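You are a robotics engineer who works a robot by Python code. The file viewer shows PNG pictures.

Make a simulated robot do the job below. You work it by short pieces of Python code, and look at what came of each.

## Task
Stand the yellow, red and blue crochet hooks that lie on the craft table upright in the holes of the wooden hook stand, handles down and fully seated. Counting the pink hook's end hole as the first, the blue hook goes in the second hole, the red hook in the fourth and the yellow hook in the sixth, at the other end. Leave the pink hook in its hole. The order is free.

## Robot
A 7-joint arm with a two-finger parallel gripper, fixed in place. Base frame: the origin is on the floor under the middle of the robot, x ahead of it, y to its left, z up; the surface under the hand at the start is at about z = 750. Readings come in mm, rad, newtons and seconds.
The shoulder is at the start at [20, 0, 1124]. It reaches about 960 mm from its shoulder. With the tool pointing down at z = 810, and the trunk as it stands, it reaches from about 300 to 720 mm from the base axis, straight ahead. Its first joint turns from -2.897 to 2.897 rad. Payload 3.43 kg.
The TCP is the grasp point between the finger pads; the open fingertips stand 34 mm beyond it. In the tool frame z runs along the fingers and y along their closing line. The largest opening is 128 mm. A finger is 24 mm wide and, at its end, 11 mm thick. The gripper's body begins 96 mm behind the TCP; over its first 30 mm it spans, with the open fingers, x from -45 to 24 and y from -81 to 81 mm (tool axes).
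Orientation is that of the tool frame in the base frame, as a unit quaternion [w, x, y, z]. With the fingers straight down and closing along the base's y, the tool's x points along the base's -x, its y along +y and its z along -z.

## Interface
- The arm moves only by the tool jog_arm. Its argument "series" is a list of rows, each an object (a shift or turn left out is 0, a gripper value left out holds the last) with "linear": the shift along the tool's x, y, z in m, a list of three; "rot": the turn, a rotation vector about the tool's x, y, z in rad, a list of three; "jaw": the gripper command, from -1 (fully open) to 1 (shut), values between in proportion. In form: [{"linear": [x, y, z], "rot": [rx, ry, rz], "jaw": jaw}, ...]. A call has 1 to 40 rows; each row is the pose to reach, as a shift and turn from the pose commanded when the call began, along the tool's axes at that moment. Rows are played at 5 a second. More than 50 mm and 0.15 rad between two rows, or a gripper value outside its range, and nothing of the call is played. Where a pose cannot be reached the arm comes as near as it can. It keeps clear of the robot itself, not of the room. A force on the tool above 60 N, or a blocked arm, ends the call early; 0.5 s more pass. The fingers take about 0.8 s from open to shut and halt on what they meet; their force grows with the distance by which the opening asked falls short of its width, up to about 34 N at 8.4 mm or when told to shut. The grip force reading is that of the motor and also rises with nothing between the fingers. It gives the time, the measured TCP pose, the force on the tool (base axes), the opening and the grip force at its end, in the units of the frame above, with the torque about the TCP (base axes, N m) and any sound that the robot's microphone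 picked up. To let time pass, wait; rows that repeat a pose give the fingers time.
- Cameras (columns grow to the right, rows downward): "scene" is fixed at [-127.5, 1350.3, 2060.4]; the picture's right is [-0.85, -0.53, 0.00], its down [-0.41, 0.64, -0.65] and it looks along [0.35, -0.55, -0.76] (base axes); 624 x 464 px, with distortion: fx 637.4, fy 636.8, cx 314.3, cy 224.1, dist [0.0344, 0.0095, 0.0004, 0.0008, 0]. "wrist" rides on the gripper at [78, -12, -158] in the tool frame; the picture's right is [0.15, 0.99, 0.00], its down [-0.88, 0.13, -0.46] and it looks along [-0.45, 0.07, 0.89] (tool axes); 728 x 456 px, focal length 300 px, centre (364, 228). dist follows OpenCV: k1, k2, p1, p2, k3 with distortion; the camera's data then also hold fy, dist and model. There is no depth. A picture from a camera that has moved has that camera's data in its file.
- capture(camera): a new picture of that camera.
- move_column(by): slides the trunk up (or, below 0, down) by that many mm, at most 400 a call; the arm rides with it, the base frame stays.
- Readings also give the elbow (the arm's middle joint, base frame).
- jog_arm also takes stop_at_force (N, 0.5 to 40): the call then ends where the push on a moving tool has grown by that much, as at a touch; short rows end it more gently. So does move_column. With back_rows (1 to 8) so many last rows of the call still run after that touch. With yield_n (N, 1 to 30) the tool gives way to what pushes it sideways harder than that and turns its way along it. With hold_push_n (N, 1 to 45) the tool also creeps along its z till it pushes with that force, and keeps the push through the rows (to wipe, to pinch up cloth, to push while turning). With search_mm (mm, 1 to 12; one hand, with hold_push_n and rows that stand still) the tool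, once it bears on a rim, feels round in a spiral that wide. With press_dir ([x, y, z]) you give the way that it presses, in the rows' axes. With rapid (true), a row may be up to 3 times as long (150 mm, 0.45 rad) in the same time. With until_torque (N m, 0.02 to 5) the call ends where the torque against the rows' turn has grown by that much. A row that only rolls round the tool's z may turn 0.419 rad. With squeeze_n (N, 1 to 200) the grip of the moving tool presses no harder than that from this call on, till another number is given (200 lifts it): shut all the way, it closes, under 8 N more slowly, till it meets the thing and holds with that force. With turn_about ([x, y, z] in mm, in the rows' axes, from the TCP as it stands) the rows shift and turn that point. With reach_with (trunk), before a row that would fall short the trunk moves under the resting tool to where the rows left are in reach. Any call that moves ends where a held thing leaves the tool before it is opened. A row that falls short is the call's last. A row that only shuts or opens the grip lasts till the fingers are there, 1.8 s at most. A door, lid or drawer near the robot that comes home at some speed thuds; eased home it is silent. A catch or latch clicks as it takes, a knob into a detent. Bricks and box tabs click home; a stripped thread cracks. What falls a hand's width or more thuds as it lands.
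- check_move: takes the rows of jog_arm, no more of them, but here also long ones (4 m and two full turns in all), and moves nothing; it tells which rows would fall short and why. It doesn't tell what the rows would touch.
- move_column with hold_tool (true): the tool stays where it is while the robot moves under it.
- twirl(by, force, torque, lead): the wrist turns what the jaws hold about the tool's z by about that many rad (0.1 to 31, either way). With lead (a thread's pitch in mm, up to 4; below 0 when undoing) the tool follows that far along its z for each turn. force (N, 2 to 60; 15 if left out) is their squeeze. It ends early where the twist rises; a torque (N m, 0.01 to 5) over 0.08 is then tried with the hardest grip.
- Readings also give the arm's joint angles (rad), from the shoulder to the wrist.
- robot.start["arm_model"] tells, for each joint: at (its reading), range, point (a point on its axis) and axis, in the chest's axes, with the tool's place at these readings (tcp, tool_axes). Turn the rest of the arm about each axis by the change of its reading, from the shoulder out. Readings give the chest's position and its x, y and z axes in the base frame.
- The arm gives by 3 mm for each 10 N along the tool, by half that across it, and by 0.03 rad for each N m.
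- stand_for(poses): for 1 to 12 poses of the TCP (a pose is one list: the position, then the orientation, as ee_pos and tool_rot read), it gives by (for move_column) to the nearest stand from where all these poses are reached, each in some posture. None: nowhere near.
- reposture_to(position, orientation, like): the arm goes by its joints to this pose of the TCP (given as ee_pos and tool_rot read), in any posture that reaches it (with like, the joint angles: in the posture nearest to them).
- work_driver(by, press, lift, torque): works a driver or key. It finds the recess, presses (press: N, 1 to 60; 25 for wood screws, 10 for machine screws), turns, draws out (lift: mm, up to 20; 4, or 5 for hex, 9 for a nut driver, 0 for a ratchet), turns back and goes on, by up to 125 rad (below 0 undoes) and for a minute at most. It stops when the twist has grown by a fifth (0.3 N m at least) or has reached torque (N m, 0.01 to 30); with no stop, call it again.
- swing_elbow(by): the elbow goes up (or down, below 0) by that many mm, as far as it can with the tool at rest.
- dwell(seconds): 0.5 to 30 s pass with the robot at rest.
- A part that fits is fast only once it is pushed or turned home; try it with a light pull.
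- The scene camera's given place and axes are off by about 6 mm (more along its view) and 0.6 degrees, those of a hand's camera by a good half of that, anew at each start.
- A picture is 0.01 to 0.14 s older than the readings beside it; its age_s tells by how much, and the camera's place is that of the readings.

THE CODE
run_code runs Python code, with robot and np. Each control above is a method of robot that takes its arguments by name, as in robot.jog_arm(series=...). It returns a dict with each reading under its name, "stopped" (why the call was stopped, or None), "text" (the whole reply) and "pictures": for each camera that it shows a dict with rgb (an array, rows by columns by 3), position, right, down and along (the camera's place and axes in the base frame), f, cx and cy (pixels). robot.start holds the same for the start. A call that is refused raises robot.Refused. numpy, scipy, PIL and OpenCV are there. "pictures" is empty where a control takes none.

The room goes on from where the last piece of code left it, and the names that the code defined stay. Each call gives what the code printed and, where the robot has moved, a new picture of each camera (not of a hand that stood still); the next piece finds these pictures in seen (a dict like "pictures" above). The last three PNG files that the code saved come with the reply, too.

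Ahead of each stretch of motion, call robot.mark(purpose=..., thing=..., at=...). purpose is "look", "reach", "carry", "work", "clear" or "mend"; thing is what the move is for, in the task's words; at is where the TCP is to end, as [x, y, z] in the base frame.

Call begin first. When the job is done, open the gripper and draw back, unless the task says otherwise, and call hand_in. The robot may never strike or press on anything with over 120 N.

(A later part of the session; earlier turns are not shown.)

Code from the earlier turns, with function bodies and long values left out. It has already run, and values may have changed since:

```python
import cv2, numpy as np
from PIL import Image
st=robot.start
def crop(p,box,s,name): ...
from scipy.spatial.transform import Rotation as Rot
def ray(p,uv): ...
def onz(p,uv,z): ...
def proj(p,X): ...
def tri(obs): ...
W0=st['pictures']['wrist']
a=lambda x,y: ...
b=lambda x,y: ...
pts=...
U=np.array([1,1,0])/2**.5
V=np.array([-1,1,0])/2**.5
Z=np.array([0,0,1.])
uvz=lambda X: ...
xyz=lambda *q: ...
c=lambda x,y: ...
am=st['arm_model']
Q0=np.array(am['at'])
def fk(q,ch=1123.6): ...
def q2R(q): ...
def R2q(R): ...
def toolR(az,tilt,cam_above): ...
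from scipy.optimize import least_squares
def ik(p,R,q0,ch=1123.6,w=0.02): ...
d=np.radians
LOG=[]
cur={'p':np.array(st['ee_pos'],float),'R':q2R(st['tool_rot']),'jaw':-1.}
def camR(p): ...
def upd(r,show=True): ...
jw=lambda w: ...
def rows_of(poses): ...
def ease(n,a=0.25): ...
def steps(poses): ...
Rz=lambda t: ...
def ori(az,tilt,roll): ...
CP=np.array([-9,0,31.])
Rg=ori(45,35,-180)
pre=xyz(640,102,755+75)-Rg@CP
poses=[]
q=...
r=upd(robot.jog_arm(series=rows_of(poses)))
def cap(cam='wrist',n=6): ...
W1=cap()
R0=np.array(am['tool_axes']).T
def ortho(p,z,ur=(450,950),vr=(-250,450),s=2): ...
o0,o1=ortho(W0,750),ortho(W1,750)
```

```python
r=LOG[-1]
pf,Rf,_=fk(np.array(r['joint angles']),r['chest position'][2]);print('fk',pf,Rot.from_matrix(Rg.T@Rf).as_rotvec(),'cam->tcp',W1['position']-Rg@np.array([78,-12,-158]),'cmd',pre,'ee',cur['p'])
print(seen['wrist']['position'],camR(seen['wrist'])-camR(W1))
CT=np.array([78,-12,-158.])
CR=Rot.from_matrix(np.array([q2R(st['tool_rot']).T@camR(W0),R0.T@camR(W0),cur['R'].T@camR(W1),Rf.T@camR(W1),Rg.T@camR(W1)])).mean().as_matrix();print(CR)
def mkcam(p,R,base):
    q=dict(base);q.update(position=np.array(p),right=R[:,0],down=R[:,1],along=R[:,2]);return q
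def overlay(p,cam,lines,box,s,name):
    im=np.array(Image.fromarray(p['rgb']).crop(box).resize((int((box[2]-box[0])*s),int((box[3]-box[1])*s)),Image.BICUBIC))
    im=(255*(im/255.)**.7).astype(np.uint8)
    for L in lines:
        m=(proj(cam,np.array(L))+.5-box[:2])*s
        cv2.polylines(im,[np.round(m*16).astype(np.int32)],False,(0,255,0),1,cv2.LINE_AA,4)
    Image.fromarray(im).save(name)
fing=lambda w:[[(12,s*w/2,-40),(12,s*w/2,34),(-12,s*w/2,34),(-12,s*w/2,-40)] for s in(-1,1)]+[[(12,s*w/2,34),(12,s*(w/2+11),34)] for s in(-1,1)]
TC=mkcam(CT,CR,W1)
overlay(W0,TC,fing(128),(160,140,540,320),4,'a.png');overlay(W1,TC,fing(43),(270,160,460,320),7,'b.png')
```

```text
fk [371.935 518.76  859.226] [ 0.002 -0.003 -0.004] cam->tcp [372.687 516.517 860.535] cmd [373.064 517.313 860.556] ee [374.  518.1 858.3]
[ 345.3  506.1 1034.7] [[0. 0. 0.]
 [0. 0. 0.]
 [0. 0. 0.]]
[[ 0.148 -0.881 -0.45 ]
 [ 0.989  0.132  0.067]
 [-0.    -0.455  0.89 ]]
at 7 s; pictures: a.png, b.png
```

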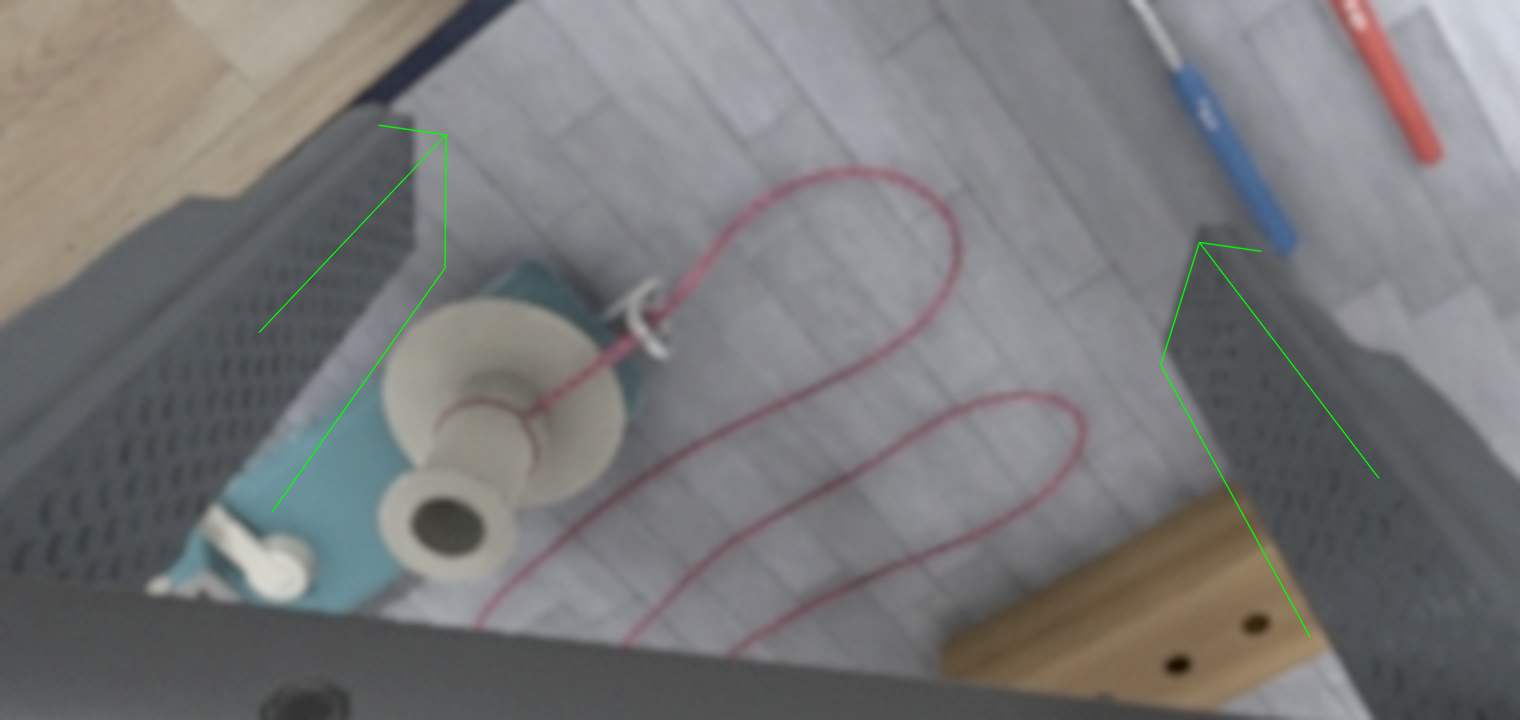

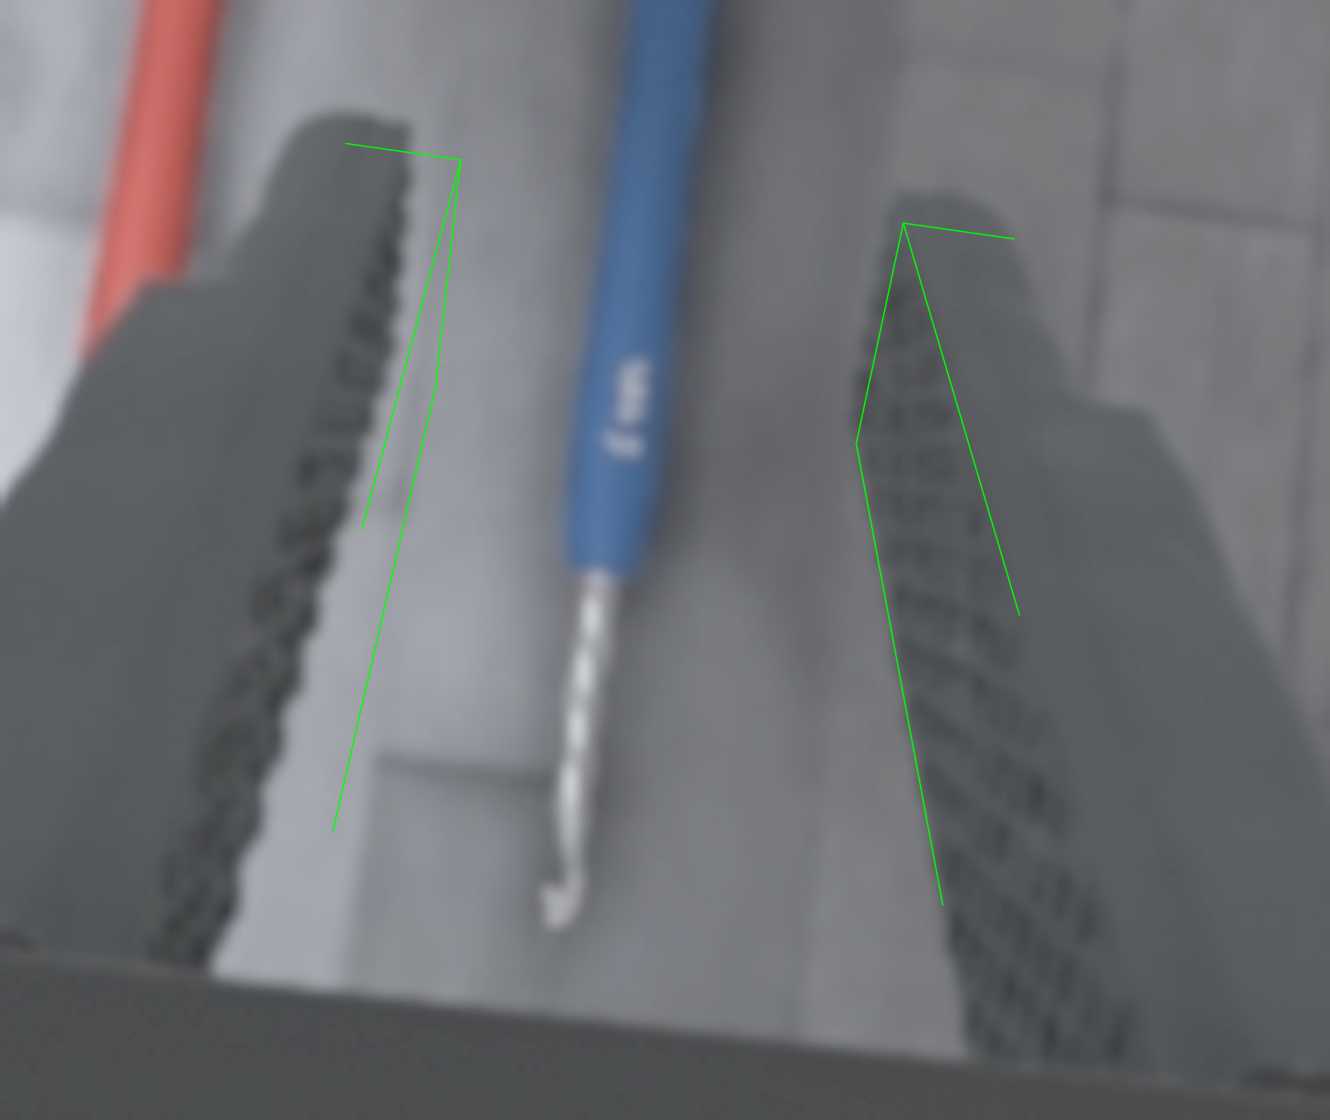

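```python
VIEWS=[]
def addview(W,r,pc=None,Rc=None):
    pf,Rf,_=fk(np.array(r['joint angles']),r['chest position'][2])
    Rs=[q2R(r['tool_rot']),Rf,camR(W)@CR.T]+([Rc] if Rc is not None else [])
    R=Rot.from_matrix(np.array(Rs)).mean(weights=[1,.5,3]+([1] if Rc is not None else [])).as_matrix()
    ps=[r['ee_pos'],pf,W['position']-R@CT]+([pc] if pc is not None else [])
    p=np.average(ps,0,weights=[1,.5,3]+([1] if pc is not None else []))
    print('tcp uvz: ee,fk,cam,(cmd)',[uvz(x) for x in ps])
    VIEWS.append({'W':W,'p':p,'R':R,'r':r});return len(VIEWS)-1
addview(W0,st);addview(W1,LOG[-1],pre,Rg)
CAL={'m':np.zeros(6),'z':750.,'gap':5.,'v':{}}
def toolcam(m=None):
    m=CAL['m'] if m is None else m
    return mkcam(CT+m[:3],Rot.from_rotvec(m[3:]).as_matrix()@CR,W1)
def vpose(i,e=None):
    e=CAL['v'].get(i,np.zeros(6)) if e is None else e
    return VIEWS[i]['p']+e[:3],Rot.from_rotvec(e[3:]).as_matrix()@VIEWS[i]['R']
def vcam(i,m=None,e=None):
    t=toolcam(m);p,R=vpose(i,e);return mkcam(p+R@t['position'],R@camR(t),VIEWS[i]['W'])
def tablemask(W):
    h=cv2.cvtColor(W['rgb'],cv2.COLOR_RGB2HSV);g=W['rgb'].astype(int)
    m=((h[...,1]<45)&(h[...,2]>75)&(cv2.blur((g[...,2]-g[...,1]).astype(np.float32),(3,3))>1.5)).astype(np.uint8)
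    cv2.fillPoly(m,[np.array([(0,330),(95,268),(620,325),(728,440),(728,456),(0,456)])],0)
    return m
def match(i,j,ur=(470,1080),vr=(-330,480),hs=22,sr=16):
    O=[];M=[];C=[vcam(i),vcam(j)]
    for k,cm in zip((i,j),C):
        o=ortho(cm,CAL['z'],ur,vr,1.5).astype(np.float32).mean(2);o=np.log(o+10);O.append(cv2.GaussianBlur(o,(0,0),1.5)-cv2.GaussianBlur(o,(0,0),6))
        m=cv2.morphologyEx(tablemask(cm),cv2.MORPH_CLOSE,np.ones((3,3)));w=VIEWS[k]['r']['gripper_width']
        for s in(-1,1):
            P=proj(toolcam(),[(x,s*(w/2+t*(14 if z>0 else 30)),z) for x in(-14,14) for t in(0,1) for z in(36,-90)])
            cv2.fillConvexPoly(m,cv2.convexHull(P.astype(np.int32)),0)
        M.append(cv2.erode((ortho(dict(cm,rgb=m*255),CAL['z'],ur,vr,1.5)>200).astype(np.uint8),np.ones((13,13))))
    out=[];H,Wd=O[0].shape
    for y in range(hs+sr,H-hs-sr,20):
        for x in range(hs+sr,Wd-hs-sr,20):
            if min(m[y-hs:y+hs+1,x-hs:x+hs+1].mean() for m in M)<.995:continue
            t=O[0][y-hs:y+hs+1,x-hs:x+hs+1];gy,gx=np.gradient(t)
            if (gy**2).sum()<.18*(gx**2).sum():continue
            cc=cv2.matchTemplate(O[1][y-hs-sr:y+hs+sr+1,x-hs-sr:x+hs+sr+1],t,cv2.TM_CCOEFF_NORMED)
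            yy,xx=np.unravel_index(cc.argmax(),cc.shape)
            if cc.max()<.8 or min(yy,xx)==0 or max(yy,xx)==2*sr:continue
            pk=lambda a,b,c:.5*(a-c)/(a-2*b+c)
            dy=yy-sr+pk(*cc[yy-1:yy+2,xx]);dx=xx-sr+pk(*cc[yy,xx-1:xx+2])
            out.append(np.r_[proj(C[0],xyz(ur[1]-y/1.5,vr[1]-x/1.5,CAL['z'])),proj(C[1],xyz(ur[1]-(y+dy)/1.5,vr[1]-(x+dx)/1.5,CAL['z']))])
    return np.array(out)
def onzv(c,uv,z):
    D=c['along']+(uv[:,:1]-c['cx'])/c['f']*c['right']+(uv[:,1:]-c['cy'])/c['f']*c['down']
    return c['position']+D*(z-c['position'][2])/D[:,2:]
px=lambda box,s:(lambda x,y:np.array([box[0]+x/s-.5,box[1]+y/s-.5]))
A=px((160,140),4);B=px((270,160),7)
FO=[((12,-64,34),A(413,115)),((-12,-64,34),A(416,247)),((12,64,34),A(1201,224)),((-12,64,34),A(1163,345)),((12,-21.5,34),B(413,122)),((12,21.5,34),B(899,190)),((-12,21.5,34),B(853,412))]
MT={}
def bundle():
    n=len(VIEWS)
    def f(x):
        m=x[:6];z=x[6];gap=x[7];E=x[9:].reshape(n,6)
        res=[m[:3]/3,m[3:]/.006,[(z-750)/5,(gap-5)/3,x[8]/1.0],(E[:,:3]/.6).ravel(),(E[:,3:]/.0015).ravel()]
        t=toolcam(m)
        for P,uv in FO: res.append((proj(t,np.array(P)+[0,np.sign(P[1])*gap/2,x[8]])-uv)/.8)
        C=[vcam(i,m,E[i]) for i in range(n)]
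        for (i,j),M in MT.items():
            if len(M): res.append(((proj(C[i],onzv(C[j],M[:,2:],z))-M[:,:2])/.4).ravel())
        return np.concatenate(res)
    x0=np.r_[CAL['m'],CAL['z'],CAL['gap'],0,np.zeros(6*n)]
    s=least_squares(f,x0,loss='soft_l1',x_scale='jac');x=s.x
    CAL.update(m=x[:6],z=x[6],gap=x[7],v={i:x[9+6*i:15+6*i] for i in range(n)})
    sd=np.sqrt(np.diag(np.linalg.inv(s.jac.T@s.jac)))
    print('mount',x[:3],x[3:6]*1000,'z,gap,tip',x[6:9],'sd',sd[:3],sd[3:6]*1000,sd[6:9],'med',np.median(abs(s.fun)));print(x[9:].reshape(n,6)*[1,1,1,1e3,1e3,1e3])
for it in range(2):
    MT[0,1]=match(0,1);print(len(MT[0,1]));bundle()
B=px((270,110),5);C1=vcam(1)
for k,q in {'blue butt':B(491,151),'blue neck':B(428,660),'blue tip':B(398,915),'red butt':B(152,102)}.items():
    X,e=tri([(C1,q),(vcam(0),pts[k][1])]);print(k,uvz(onz(C1,q,CAL['z']+5.5)),uvz(X),e)
crop(W1,(470,0,690,110),6,'a.png')
```

```text
tcp uvz: ee,fk,cam,(cmd) [array([ 506.501,    9.122, 1074.9  ]), array([ 507.31 ,    9.899, 1073.47 ]), array([ 508.191,    9.639, 1074.719])]
tcp uvz: ee,fk,cam,(cmd) [array([630.81 , 101.894, 858.3  ]), array([629.816, 103.821, 859.226]), array([628.61 , 101.636, 860.516]), array([629.591, 102.   , 860.556])]
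81
mount [-2.517  3.959  1.102] [ 3.897 -4.173  4.787] z,gap,tip [752.907   3.889   0.232] sd [0.661 0.368 1.607] [1.816 1.665 3.299] [2.186 0.823 0.903] med 0.13641844131903724
[[ 0.099 -0.31  -0.118 -0.56  -0.152 -0.501]
 [-0.099  0.31   0.081 -0.094 -0.192  0.357]]
80
mount [-2.565  3.981  1.049] [ 3.906 -3.979  5.006] z,gap,tip [752.896   3.881   0.181] sd [0.661 0.37  1.597] [1.817 1.669 3.301] [2.176 0.822 0.891] med 0.09245416620757396
[[ 0.117 -0.283 -0.097 -0.579 -0.209 -0.347]
 [-0.117  0.283  0.06  -0.005 -0.18   0.198]]
blue butt [724.658 100.012 758.396] [728.519  99.605 750.073] [array([ 0.1, -0.1]), array([ 0. , -0.1])]
blue neck [625.851  99.682 758.396] [625.568  99.97  760.484] [array([-0.2,  0.1]), array([-0.1,  0.1])]
blue tip [579.797  99.251 758.396] [580.047  99.344 761.429] [array([ 0., -0.]), array([ 0., -0.])]
red butt [724.209 164.893 758.396] [728.113 166.449 749.765] [array([0.2, 0. ]), array([ 0.1, -0.1])]
at 7 s; pictures: a.png
```

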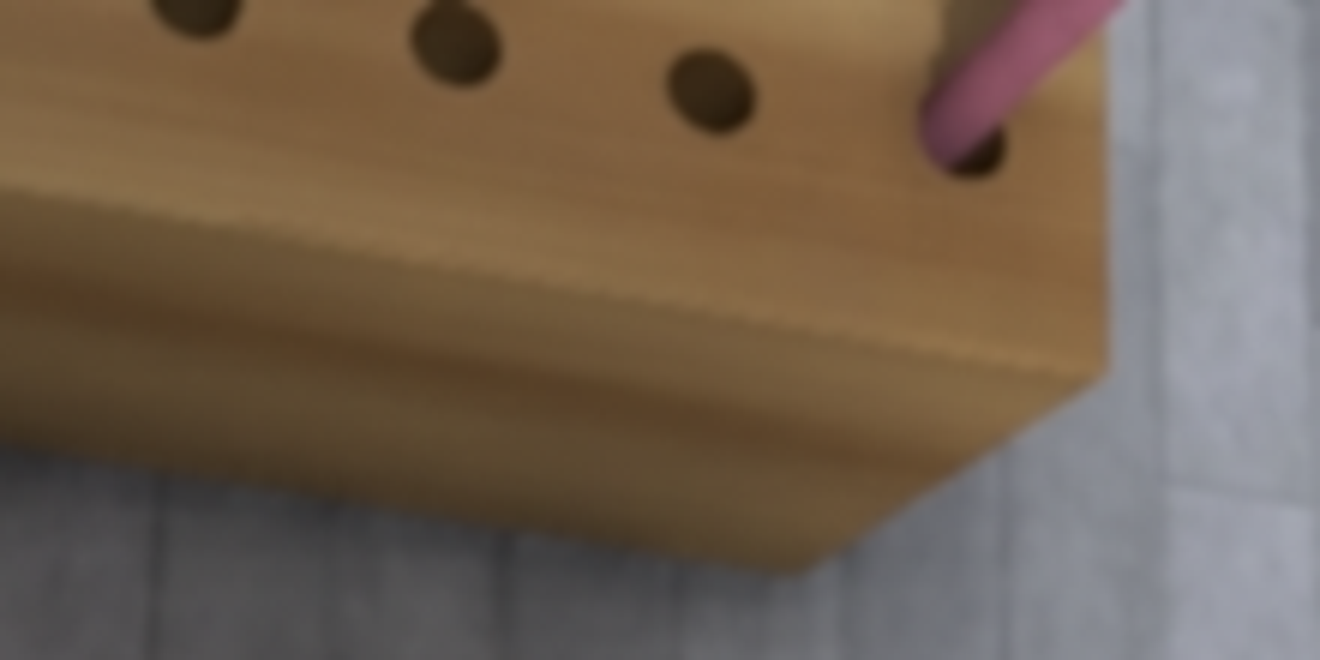

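```python
CORN=np.array([-12,0,34.])
cmd={'p':pre.copy(),'R':Rg.copy()}
def go(poses,**kw):
    cur['p'],cur['R']=cmd['p'],cmd['R']
    rows=rows_of(poses);print('steps',steps(poses))
    r=upd(robot.jog_arm(series=rows,**kw))
    if r['stopped'] is None: cmd['p'],cmd['R']=poses[-1][0].copy(),poses[-1][1].copy()
    else: cmd['p'],cmd['R']=cur['p'].copy(),cur['R'].copy()
    return r
def chk(poses):
    cur['p'],cur['R']=cmd['p'],cmd['R'];print('steps',steps(poses));t=robot.check_move(series=rows_of(poses))['text'];print(t);return t.startswith('every row')
def line(p,R,n,jaw=None,a=.3):
    rv=Rot.from_matrix(cmd['R'].T@R).as_rotvec()
    return [(cmd['p']+(p-cmd['p'])*s,cmd['R']@Rot.from_rotvec(rv*s).as_matrix(),jaw) for s in ease(n,a)]
Rb=ori(45.2,35,-180)
tg=xyz(644,99.8,759)-Rb@CORN
robot.mark(purpose='reach',thing='blue crochet hook',at=[float(x) for x in tg-5*Z])
r=go(line(tg,Rb,7))
W2=cap();i=addview(W2,r,cmd['p'],cmd['R'])
for it in range(2):
    for k in range(i): MT[k,i]=match(k,i);print(len(MT[k,i]))
    bundle()
p,R=vpose(i);print('corner',uvz(p+R@CORN))
crop(W2,(270,70,470,330),4,'a.png')
```

```text
steps (np.float64(13.678923260981733), 0.0007123792865283716)
clock: 9.1
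ee_pos: [377.0, 519.4, 792.4]
tool_rot: [-0.114, 0.881, 0.367, 0.276]
ft_force: [-0.5, -0.7, 0.2]
torque: [-0.01, -0.02, 0.02]
gripper_width: 44.1
grip_force: 0.0
joint angles: [-0.838, 0.969, 0.234, 1.766, -2.211, 0.33, -0.864]
elbow: [224.8, 239.1, 1301.5]
joints allow a turn about the tool's z of: [5.061, -2.967]
trunk travel left (down, up): [-188.0, 136.0]
chest position: [0.1, 1.2, 1123.1]
chest axes: [[1.0, 0.0, 0.0], [0.0, 1.0, -0.0001], [0.0, 0.0001, 1.0]]
uvz [633.851 100.692 792.4  ] stopped None []
tcp uvz: ee,fk,cam,(cmd) [array([633.851, 100.692, 792.4  ]), array([635.652, 101.785, 792.764]), array([634.189,  99.942, 793.962]), array([634.328,  99.766, 793.734])]
64
72
mount [-2.622  4.006  0.922] [ 4.011 -3.586  4.879] z,gap,tip [752.958   3.913   0.143] sd [0.622 0.325 1.568] [1.691 1.401 3.092] [1.877 0.815 0.865] med 0.0978141715268066
[[ 0.094 -0.212 -0.07  -0.713 -0.497  0.154]
 [-0.274  0.342  0.045 -0.318  0.124  0.534]
 [ 0.162 -0.098 -0.012  0.682 -0.396 -0.889]]
64
72
mount [-2.628  4.009  0.918] [ 4.014 -3.555  4.906] z,gap,tip [752.967   3.913   0.141] sd [0.622 0.325 1.568] [1.69  1.401 3.093] [1.877 0.815 0.865] med 0.09155234948849511
[[ 0.095 -0.21  -0.07  -0.7   -0.493  0.14 ]
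 [-0.274  0.342  0.049 -0.318  0.132  0.51 ]
 [ 0.161 -0.1   -0.017  0.68  -0.403 -0.837]]
corner [643.921 100.024 758.755]
at 9 s; pictures: scene, wrist, a.png
```

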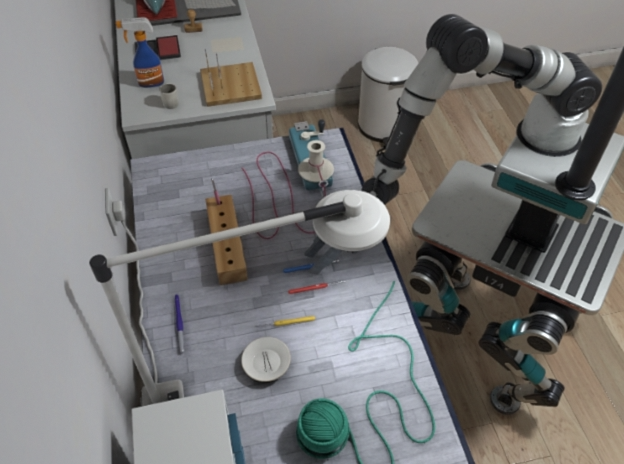

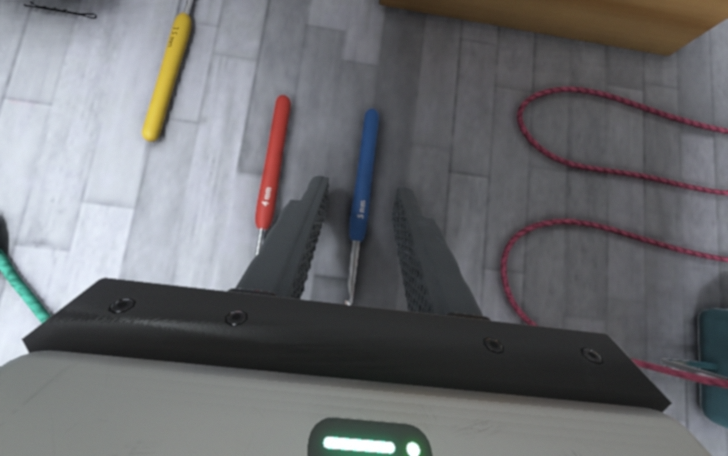

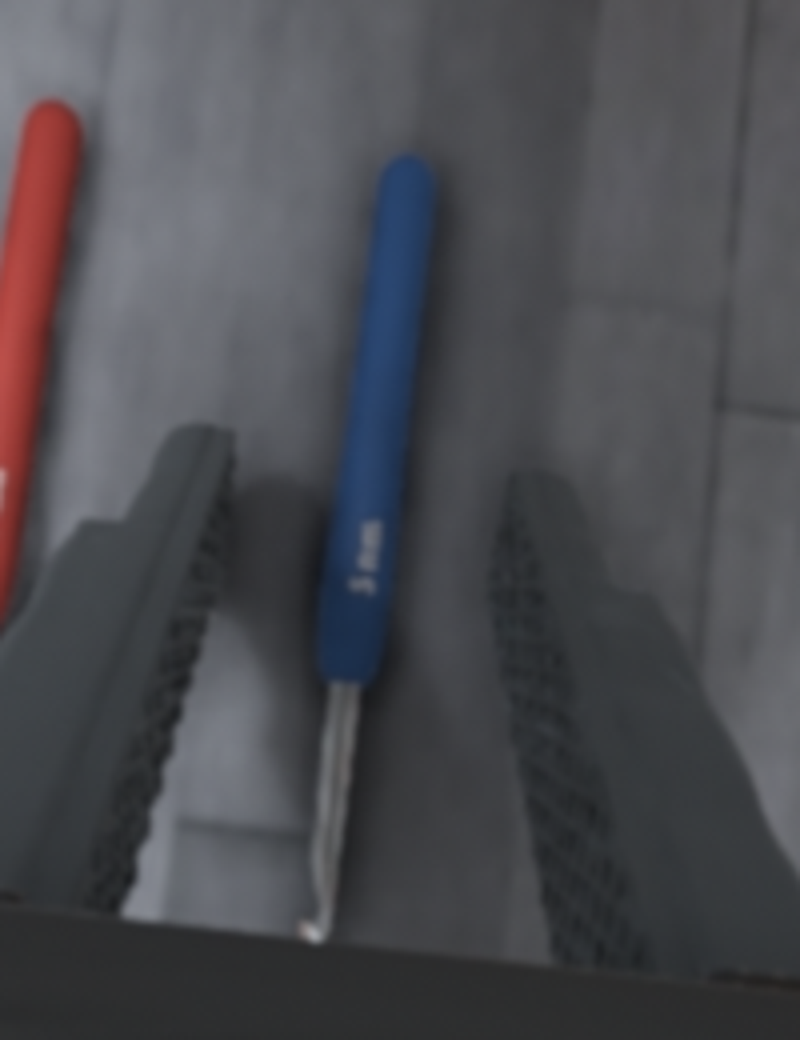

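```python
p0=cmd['p'].copy()
r=go([(p0-Z*k*1.0,Rb,None) for k in range(1,11)],stop_at_force=2.0)
W3=cap();i=addview(W3,r,None,Rb)
for k in range(1,i): MT[k,i]=match(k,i);print(len(MT[k,i]))
bundle()
p,R=vpose(i);print('corner',uvz(p+R@CORN))
crop(W3,(270,70,470,330),4,'a.png')
```

```text
steps (np.float64(1.0), 3.943677110781604e-17)
clock: 11.8
ee_pos: [378.9, 519.6, 783.6]
tool_rot: [-0.116, 0.881, 0.367, 0.277]
ft_force: [0.0, -0.3, 0.2]
torque: [0.0, 0.0, 0.0]
gripper_width: 44.1
grip_force: 0.1
joint angles: [-0.827, 0.991, 0.246, 1.759, -2.236, 0.344, -0.852]
elbow: [229.2, 240.3, 1289.9]
joints allow a turn about the tool's z of: [5.061, -2.967]
trunk travel left (down, up): [-187.0, 137.0]
chest position: [0.5, -0.7, 1123.7]
chest axes: [[1.0, 0.0, 0.0], [0.0, 1.0, 0.0], [0.0, 0.0, 1.0]]
stopped in row 10: the force on the tool changed by as much as was asked; the commanded pose now lies on the row's line, as far along as the tool got
uvz [635.335  99.49  783.6  ] stopped stopped in row 10: the force on the tool changed by as much as was asked; the commanded pose now lies on the row's line, as far along as the tool got []
tcp uvz: ee,fk,cam,(cmd) [array([635.335,  99.49 , 783.6  ]), array([635.357, 101.01 , 784.827]), array([634.278,  99.905, 785.395])]
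66
72
mount [-2.62   3.995  0.918] [ 3.893 -3.7    5.04 ] z,gap,tip [752.95    3.894   0.095] sd [0.613 0.306 1.559] [1.669 1.327 3.043] [1.791 0.811 0.855] med 0.08756356980256896
[[ 0.124 -0.202 -0.057 -0.809 -0.57   0.373]
 [-0.157  0.37   0.053 -0.139 -0.086  0.819]
 [ 0.292 -0.051 -0.008  0.668 -0.533 -0.472]
 [-0.251 -0.073 -0.024 -0.081  0.356 -0.891]]
corner [644.016 100.095 750.158]
at 12 s; pictures: scene, wrist, a.png
```

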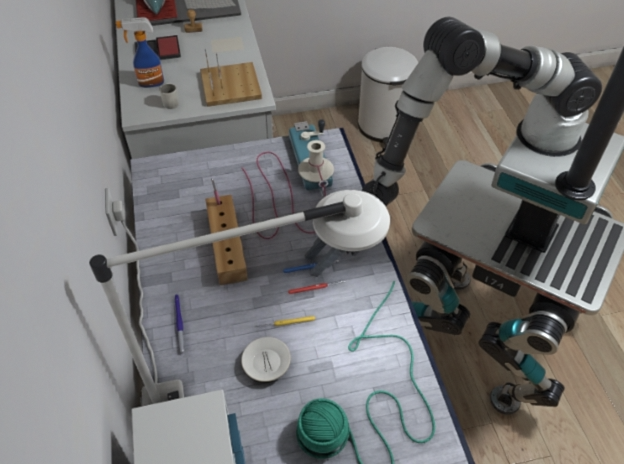

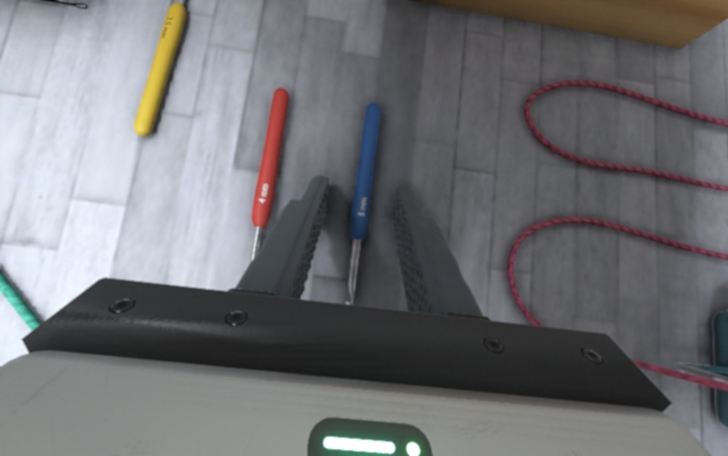

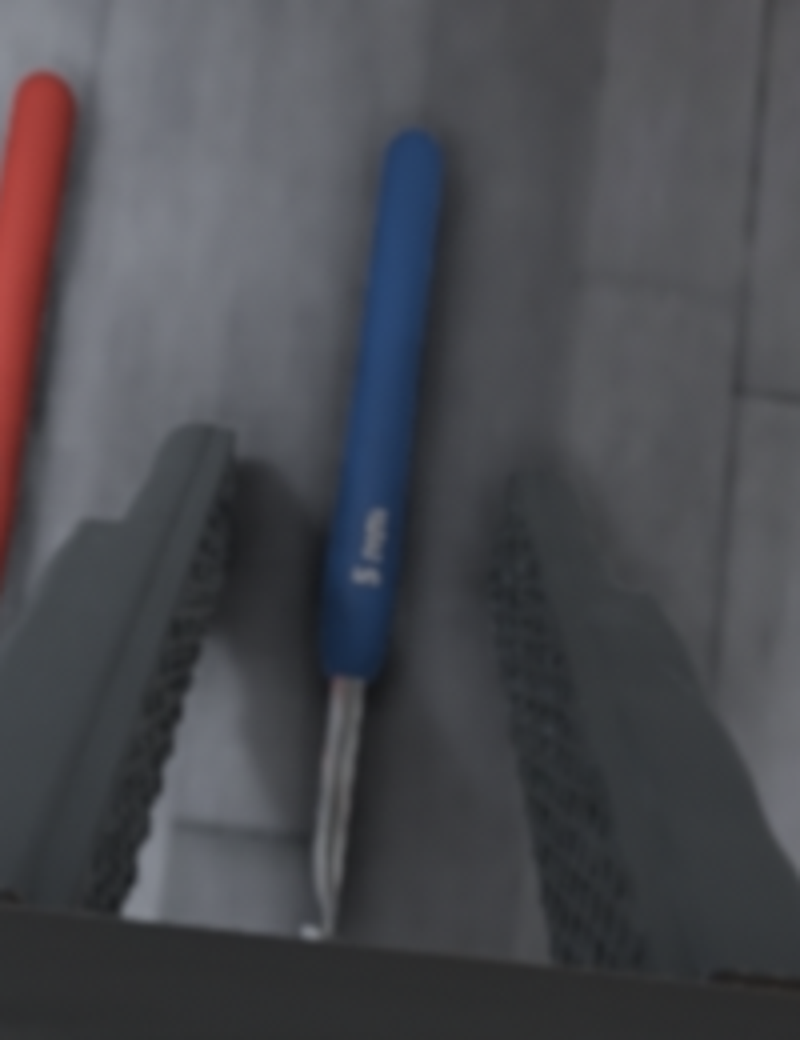

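```python
cmd['p']=p0-Z*8.7;cmd['R']=Rb.copy()
pg=cmd['p']+Z*.5
r=go([(pg,Rb,jw(24)),(pg,Rb,1.)],squeeze_n=28)
W4=cap();crop(W4,(270,70,470,330),4,'a.png')
```

```text
steps (np.float64(0.5), 0.0)
clock: 13.1
ee_pos: [378.9, 519.7, 783.6]
tool_rot: [-0.115, 0.881, 0.366, 0.277]
ft_force: [0.4, 0.3, -0.3]
torque: [0.02, 0.01, -0.03]
gripper_width: 11.3
grip_force: 28.0
joint angles: [-0.827, 0.991, 0.246, 1.759, -2.236, 0.344, -0.852]
elbow: [229.2, 240.3, 1289.9]
joints allow a turn about the tool's z of: [5.061, -2.967]
trunk travel left (down, up): [-187.0, 137.0]
chest position: [0.5, -0.7, 1123.7]
chest axes: [[1.0, 0.0, 0.0], [0.0, 1.0, 0.0], [0.0, 0.0, 1.0]]
uvz [635.406  99.561 783.6  ] stopped None []
at 13 s; pictures: scene, wrist, a.png
```

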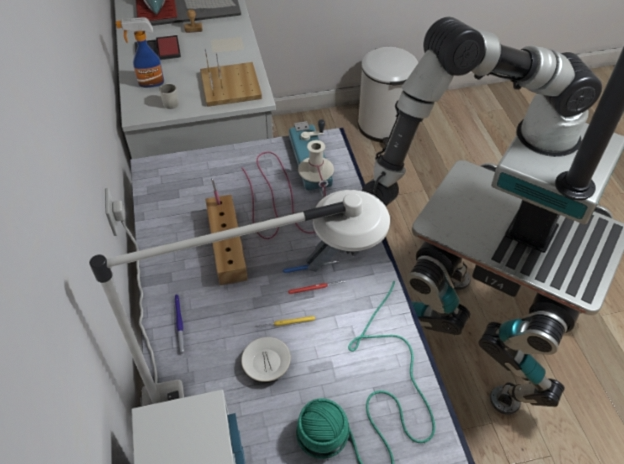

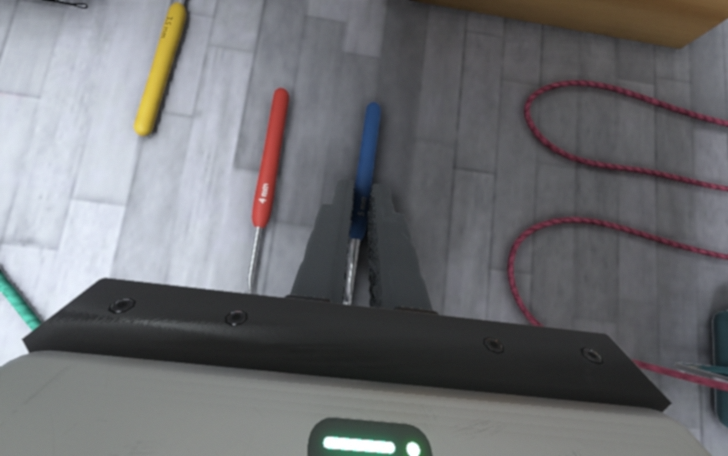

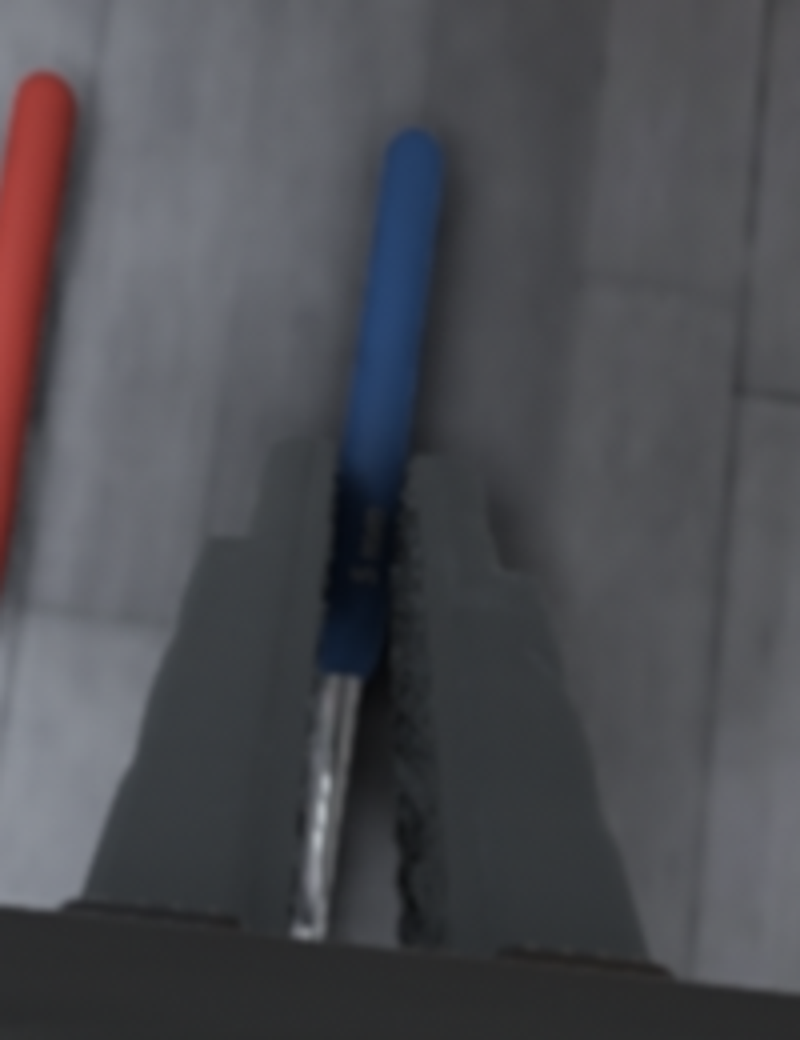

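```python
import inspect
def bundle():
    n=len(VIEWS)
    def f(x):
        m=x[:6];z=x[6];gap=x[7];E=x[9:].reshape(n,6)
        res=[m[:3]/3,m[3:]/.006,[(z-750.3)/.8,(gap-5)/3,x[8]/1.5],(E[:,:3]/.6).ravel(),(E[:,3:]/.0015).ravel()]
        t=toolcam(m)
        for P,uv in FO: res.append((proj(t,np.array(P)+[0,np.sign(P[1])*gap/2,x[8]])-uv)/.8)
        C=[vcam(i,m,E[i]) for i in range(n)]
        for (i,j),M in MT.items():
            if len(M): res.append(((proj(C[i],onzv(C[j],M[:,2:],z))-M[:,:2])/.4).ravel())
        return np.concatenate(res)
    x0=np.r_[CAL['m'],CAL['z'],CAL['gap'],0,np.concatenate([CAL['v'].get(i,np.zeros(6)) for i in range(n)])]
    s=least_squares(f,x0,loss='soft_l1',x_scale='jac');x=s.x
    CAL.update(m=x[:6],z=x[6],gap=x[7],v={i:x[9+6*i:15+6*i] for i in range(n)})
    sd=np.sqrt(np.diag(np.linalg.inv(s.jac.T@s.jac)))
    print('mount',x[:3],x[3:6]*1000,'z,gap,tip',x[6:9],'sd',sd[:3],sd[3:6]*1000,sd[6:9],'med',np.median(abs(s.fun)));print(x[-6:]*[1,1,1,1e3,1e3,1e3])
bundle()
B=px((470,0),6);A=px((160,140),4)
H2=tri([(vcam(1),B(711,90)),(vcam(0),A(1105,702))]);H3=tri([(vcam(1),B(456,44)),(vcam(0),A(1178,665))])
print(uvz(H2[0]),H2[1],uvz(H3[0]),H3[1])
cb=uvz(onz(vcam(1),B(800,578),CAL['z']));print('corner bottom',cb,[uvz(onz(vcam(1),B(1110,375),z)) for z in (795,800,805)])
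for z in(800,):print([uvz(onz(vcam(1),B(*q),z)) for q in[(711,90),(456,44),(667,85),(756,95)]],[uvz(onz(vcam(0),A(*q),z)) for q in[(1178,665),(1256,624)]])
def ony(uv,y=0):
    o,dd=ray(toolcam(),uv);return o+dd*(y-o[1])/dd[1]
B=px((270,70),4);p,R=vpose(3)
bc=onz(vcam(3),B(414,157),CAL['z']+5.5);nk=onz(vcam(3),B(345,675),CAL['z']+5.8)
print('butt centre',uvz(bc),'neck',uvz(nk));BC=R.T@(bc-p);NK=R.T@(nk-p);print(BC,NK,(BC-NK)/np.linalg.norm(BC-NK))
```

```text
mount [-3.097  4.025  2.703] [ 3.693 -3.541  5.38 ] z,gap,tip [750.763   3.335   0.742] sd [0.496 0.298 1.033] [1.722 1.336 3.222] [0.9   0.681 1.107] med 0.08792491728030427
[-0.23  -0.088 -0.19  -0.065  0.404 -0.901]
[847.18  -76.73  808.745] [array([-0. ,  0.1]), array([0., 0.])] [850.242 -39.313 805.876] [array([-0.,  0.]), array([0., 0.])]
corner bottom [ 816.717 -144.537  750.763] [array([ 825.67 , -154.928,  795.   ]), array([ 820.912, -149.289,  800.   ]), array([ 816.154, -143.65 ,  805.   ])]
[array([857.006, -84.145, 800.   ]), array([856.751, -43.234, 800.   ]), array([856.458, -77.043, 800.   ]), array([857.589, -91.437, 800.   ])] [array([855.799, -40.645, 800.   ]), array([855.526,  -0.301, 800.   ])]
butt centre [719.873  99.66  756.263] neck [626.881 100.242 756.563]
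[53.799  0.576 72.255] [-22.297  -0.212  18.806] [0.818 0.008 0.575]
at 13 s; pictures: none, as the robot has not moved
```

```python
ZT=804.5
sm=lambda t:(lambda x:x*x*(3-2*x))(np.clip(t,0,1))
def trap(t,a=.2):
    t=np.clip(t,0,1);vm=1/(1-a)
    return float(np.where(t<a,vm*t*t/(2*a),np.where(t>1-a,1-vm*(1-t)**2/(2*a),vm*(t-a/2))))
def carry(hole,az0,tilt1=55,az1=45,n=36,h=16):
    R1=ori(az1,tilt1,0);p1=xyz(hole[0],hole[1],ZT+5.5+h)-R1@BC
    g0=uvz(cmd['p']+cmd['R']@CP);g1=uvz(p1+R1@CP);poses=[]
    for k in range(1,n+1):
        t=k/n;s=trap((t-.05)/.8,.17)
        R=ori(az0+(az1-az0)*s,35+(tilt1-35)*s,-180+180*s)
        g=g0+(g1-g0)*np.array([sm((t-.2)/.8),sm((t-.08)/.87),0])
        g[2]=g0[2]+(g1[2]+15-g0[2])*sm(t/.5)-15*sm((t-.7)/.3)
        poses.append((xyz(g)-R@CP,R,None))
    return poses
poses=carry((851,-80.5),45.2)
for p,R,_ in poses[2::3]:print(uvz(p+R@BC),uvz(p+R@CT))
if chk(poses):
    robot.mark(purpose='carry',thing='blue crochet hook',at=[float(x) for x in poses[-1][0]-Z*60])
    r=go(poses)
    W5=cap();i=addview(W5,r,cmd['p'],cmd['R']);crop(W5,(250,20,490,240),4.5,'a.png')
    S5=cap('scene');crop(S5,(180,130,320,290),6,'b.png')
```

```text
[719.824  98.266 769.287] [607.298 109.981 971.678]
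[718.289  79.723 799.83 ] [ 602.565   85.898 1000.656]
[712.475  44.779 835.301] [ 588.636   40.483 1031.278]
[711.938   9.072 864.916] [ 576.97    -5.259 1052.904]
[717.793 -22.535 880.947] [ 569.567  -44.745 1057.857]
[730.208 -46.847 876.627] [ 567.72   -73.562 1039.861]
[749.068 -62.137 860.735] [ 572.576  -89.282 1008.638]
[773.536 -68.12  848.179] [584.476 -91.544 980.349]
[801.695 -67.096 840.631] [602.908 -83.709 958.822]
[827.582 -71.918 834.744] [625.182 -84.611 947.148]
[844.685 -79.724 828.829] [642.189 -92.299 941.074]
[851.  -80.5 826. ] [648.505 -93.076 938.245]
steps (np.float64(14.593478698959458), 0.13234784852646125)
would fall short: row 31, 32, 33, 34, 35, 36 (row 31: joint 5, 7 at its end (1 is at the shoulder); short by 2.0 mm and 0.454 rad; another posture of the arm reaches the last pose; with reach_with the robot looks for a place from which the rows are in reach)
at 13 s; pictures: scene, wrist
```

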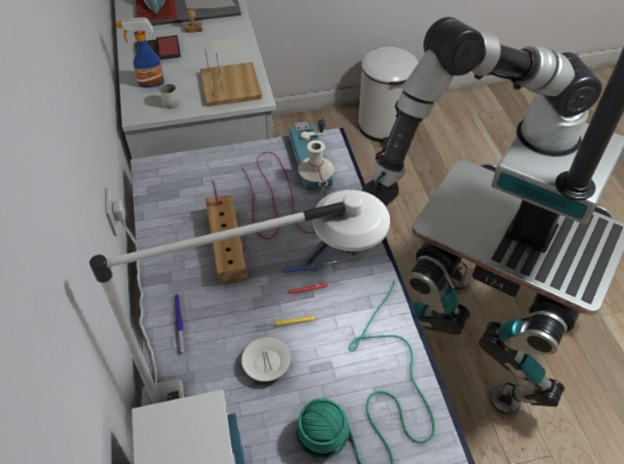

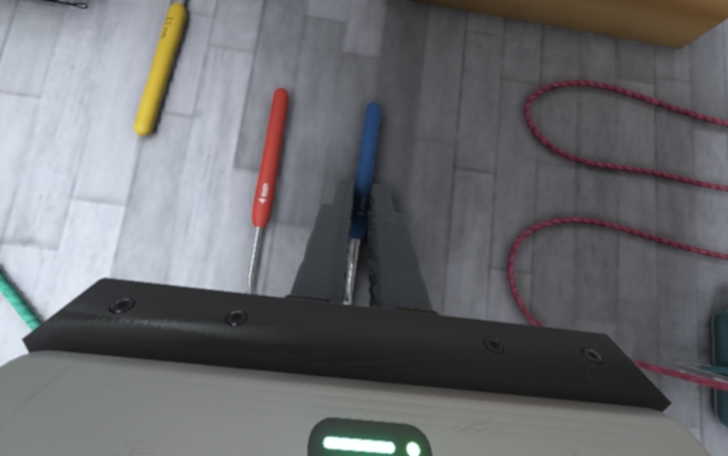

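```python
for az in (38,34,30,26,22):
    poses=carry((851,-80.5),45.2,az1=az,n=34)
    pl,Rl,_=poses[-1]
    print(az);chk(poses+[(pl-Z*k*12,Rl,None) for k in range(1,7)])
```

```text
38
steps (np.float64(15.376232724769263), 0.1444070182681802)
would fall short: row 27, 28, 29, 30, 31, 32, 33, 34, 35, 36, 37, 38, 39, 40 (row 27: joint 5, 7 at its end (1 is at the shoulder); short by 2.0 mm and 0.244 rad; another posture of the arm reaches the last pose; with reach_with the robot looks for a place from which the rows are in reach)
34
steps (np.float64(15.341276703967411), 0.14688334566346267)
would fall short: row 26, 27, 28, 29, 30, 31, 32, 33, 34, 35, 36, 37, 38, 39, 40 (row 26: joint 5, 7 at its end (1 is at the shoulder); short by 2.0 mm and 0.175 rad; another posture of the arm reaches the last pose; with reach_with the robot looks for a place from which the rows are in reach)
30
steps (np.float64(15.306427872684242), 0.14938259878030327)
would fall short: row 26 (row 26: joint 5, 7 at its end (1 is at the shoulder); short by 2.0 mm and 0.052 rad; another posture of the arm reaches the last pose; with reach_with the robot looks for a place from which the rows are in reach)
26
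steps (np.float64(15.271703422965567), 0.15190364603722403)
every row is in reach
22
steps (np.float64(15.237121534715474), 0.154445420183008)
every row is in reach
at 13 s; pictures: scene, wrist
```

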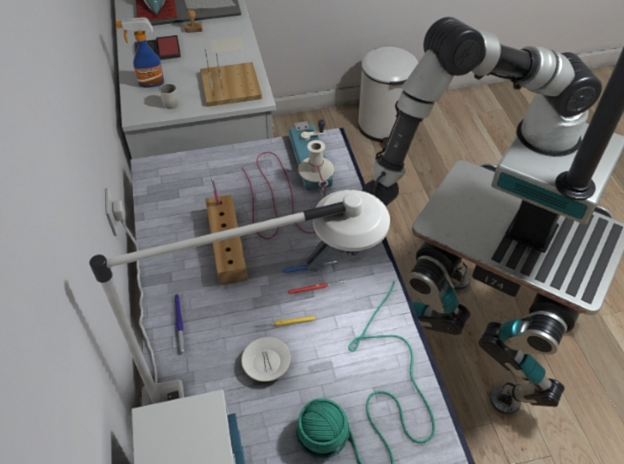

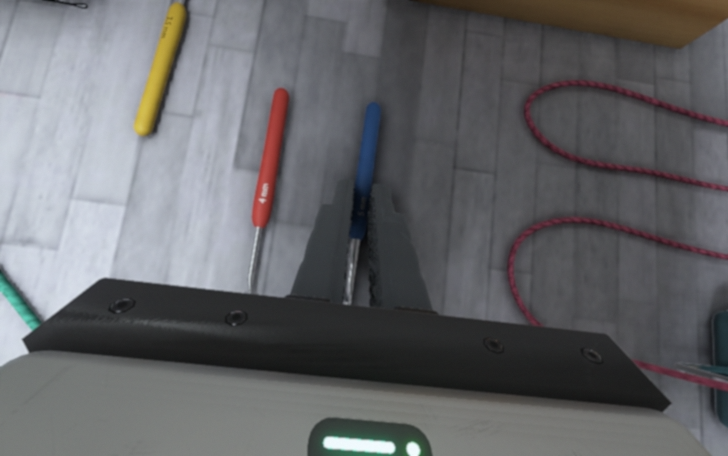

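```python
def carry(hole,az0,tilt1=55,az1=45,n=36,h=16):
    R1=ori(az1,tilt1,0);p1=xyz(hole[0],hole[1],ZT+5.5+h)-R1@BC
    g0=uvz(cmd['p']+cmd['R']@CP);g1=uvz(p1+R1@CP);poses=[]
    for k in range(1,n+1):
        t=k/n;s=trap((t-.05)/.85,.17);su=sm((t-.12)/.88)
        R=ori(az0+(az1-az0)*s,35+(tilt1-35)*su,-180+180*s)
        g=g0+(g1-g0)*np.array([su,sm((t-.1)/.9),0])
        g[2]=g0[2]+(g1[2]+15-g0[2])*sm(t/.5)-15*sm((t-.7)/.3)
        poses.append((xyz(g)-R@CP,R,None))
    return poses
poses=carry((851,-80.5),45.2,az1=24,n=34)
pl,Rl,_=poses[-1]
for p,R,_ in poses[3::3]:print(uvz(p+R@BC),uvz(p+R@CT))
if chk(poses+[(pl-Z*k*12,Rl,None) for k in range(1,7)]):
    robot.mark(purpose='carry',thing='blue crochet hook',at=[float(x) for x in poses[-1][0]-Z*60])
    r=go(poses)
    W5=cap();i=addview(W5,r,cmd['p'],cmd['R']);crop(W5,(250,20,490,240),4.5,'a.png')
    S5=cap('scene');crop(S5,(180,130,320,290),6,'b.png')
```

```text
[719.656  94.237 779.655] [608.141 105.613 982.624]
[720.702  66.602 814.74 ] [ 609.156   74.018 1017.875]
[722.611  29.091 850.754] [ 604.575   31.618 1050.31 ]
[726.349  -5.854 877.209] [ 595.895   -5.692 1068.894]
[733.967 -34.025 884.277] [ 587.656  -31.861 1064.136]
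[747.61  -53.287 870.352] [ 584.954  -43.802 1035.32 ]
[768.375 -63.463 855.831] [ 591.722  -41.394 1004.383]
[795.525 -65.832 844.69 ] [609.42  -26.895 977.394]
[824.812 -66.696 835.758] [634.543 -11.651 956.295]
[844.453 -75.34  829.155] [651.94  -14.912 943.384]
[851.  -80.5 826. ] [657.448 -19.673 938.245]
steps (np.float64(15.685830074148088), 0.14401842268550405)
every row is in reach
steps (np.float64(15.685830074148088), 0.14401842268550405)
clock: 20.3
ee_pos: [632.2, 533.3, 911.2]
tool_rot: [0.45, -0.185, 0.868, 0.097]
ft_force: [0.2, -0.4, -0.9]
torque: [-0.01, -0.01, -0.01]
gripper_width: 11.3
grip_force: 27.7
joint angles: [-0.501, 1.161, 0.569, 1.223, -2.03, 0.611, 1.829]
elbow: [312.6, 179.9, 1238.9]
joints allow a turn about the tool's z of: [1.92, -6.283]
trunk travel left (down, up): [-187.0, 137.0]
chest position: [0.5, -0.7, 1123.8]
chest axes: [[1.0, 0.0, 0.0], [0.0, 1.0, 0.0], [0.0, 0.0, 1.0]]
uvz [824.133 -69.933 911.2  ] stopped None []
tcp uvz: ee,fk,cam,(cmd) [array([824.133, -69.933, 911.2  ]), array([825.431, -69.255, 911.208]), array([823.607, -69.601, 911.893]), array([824.345, -70.885, 911.513])]
at 20 s; pictures: scene, wrist, a.png, b.png
```

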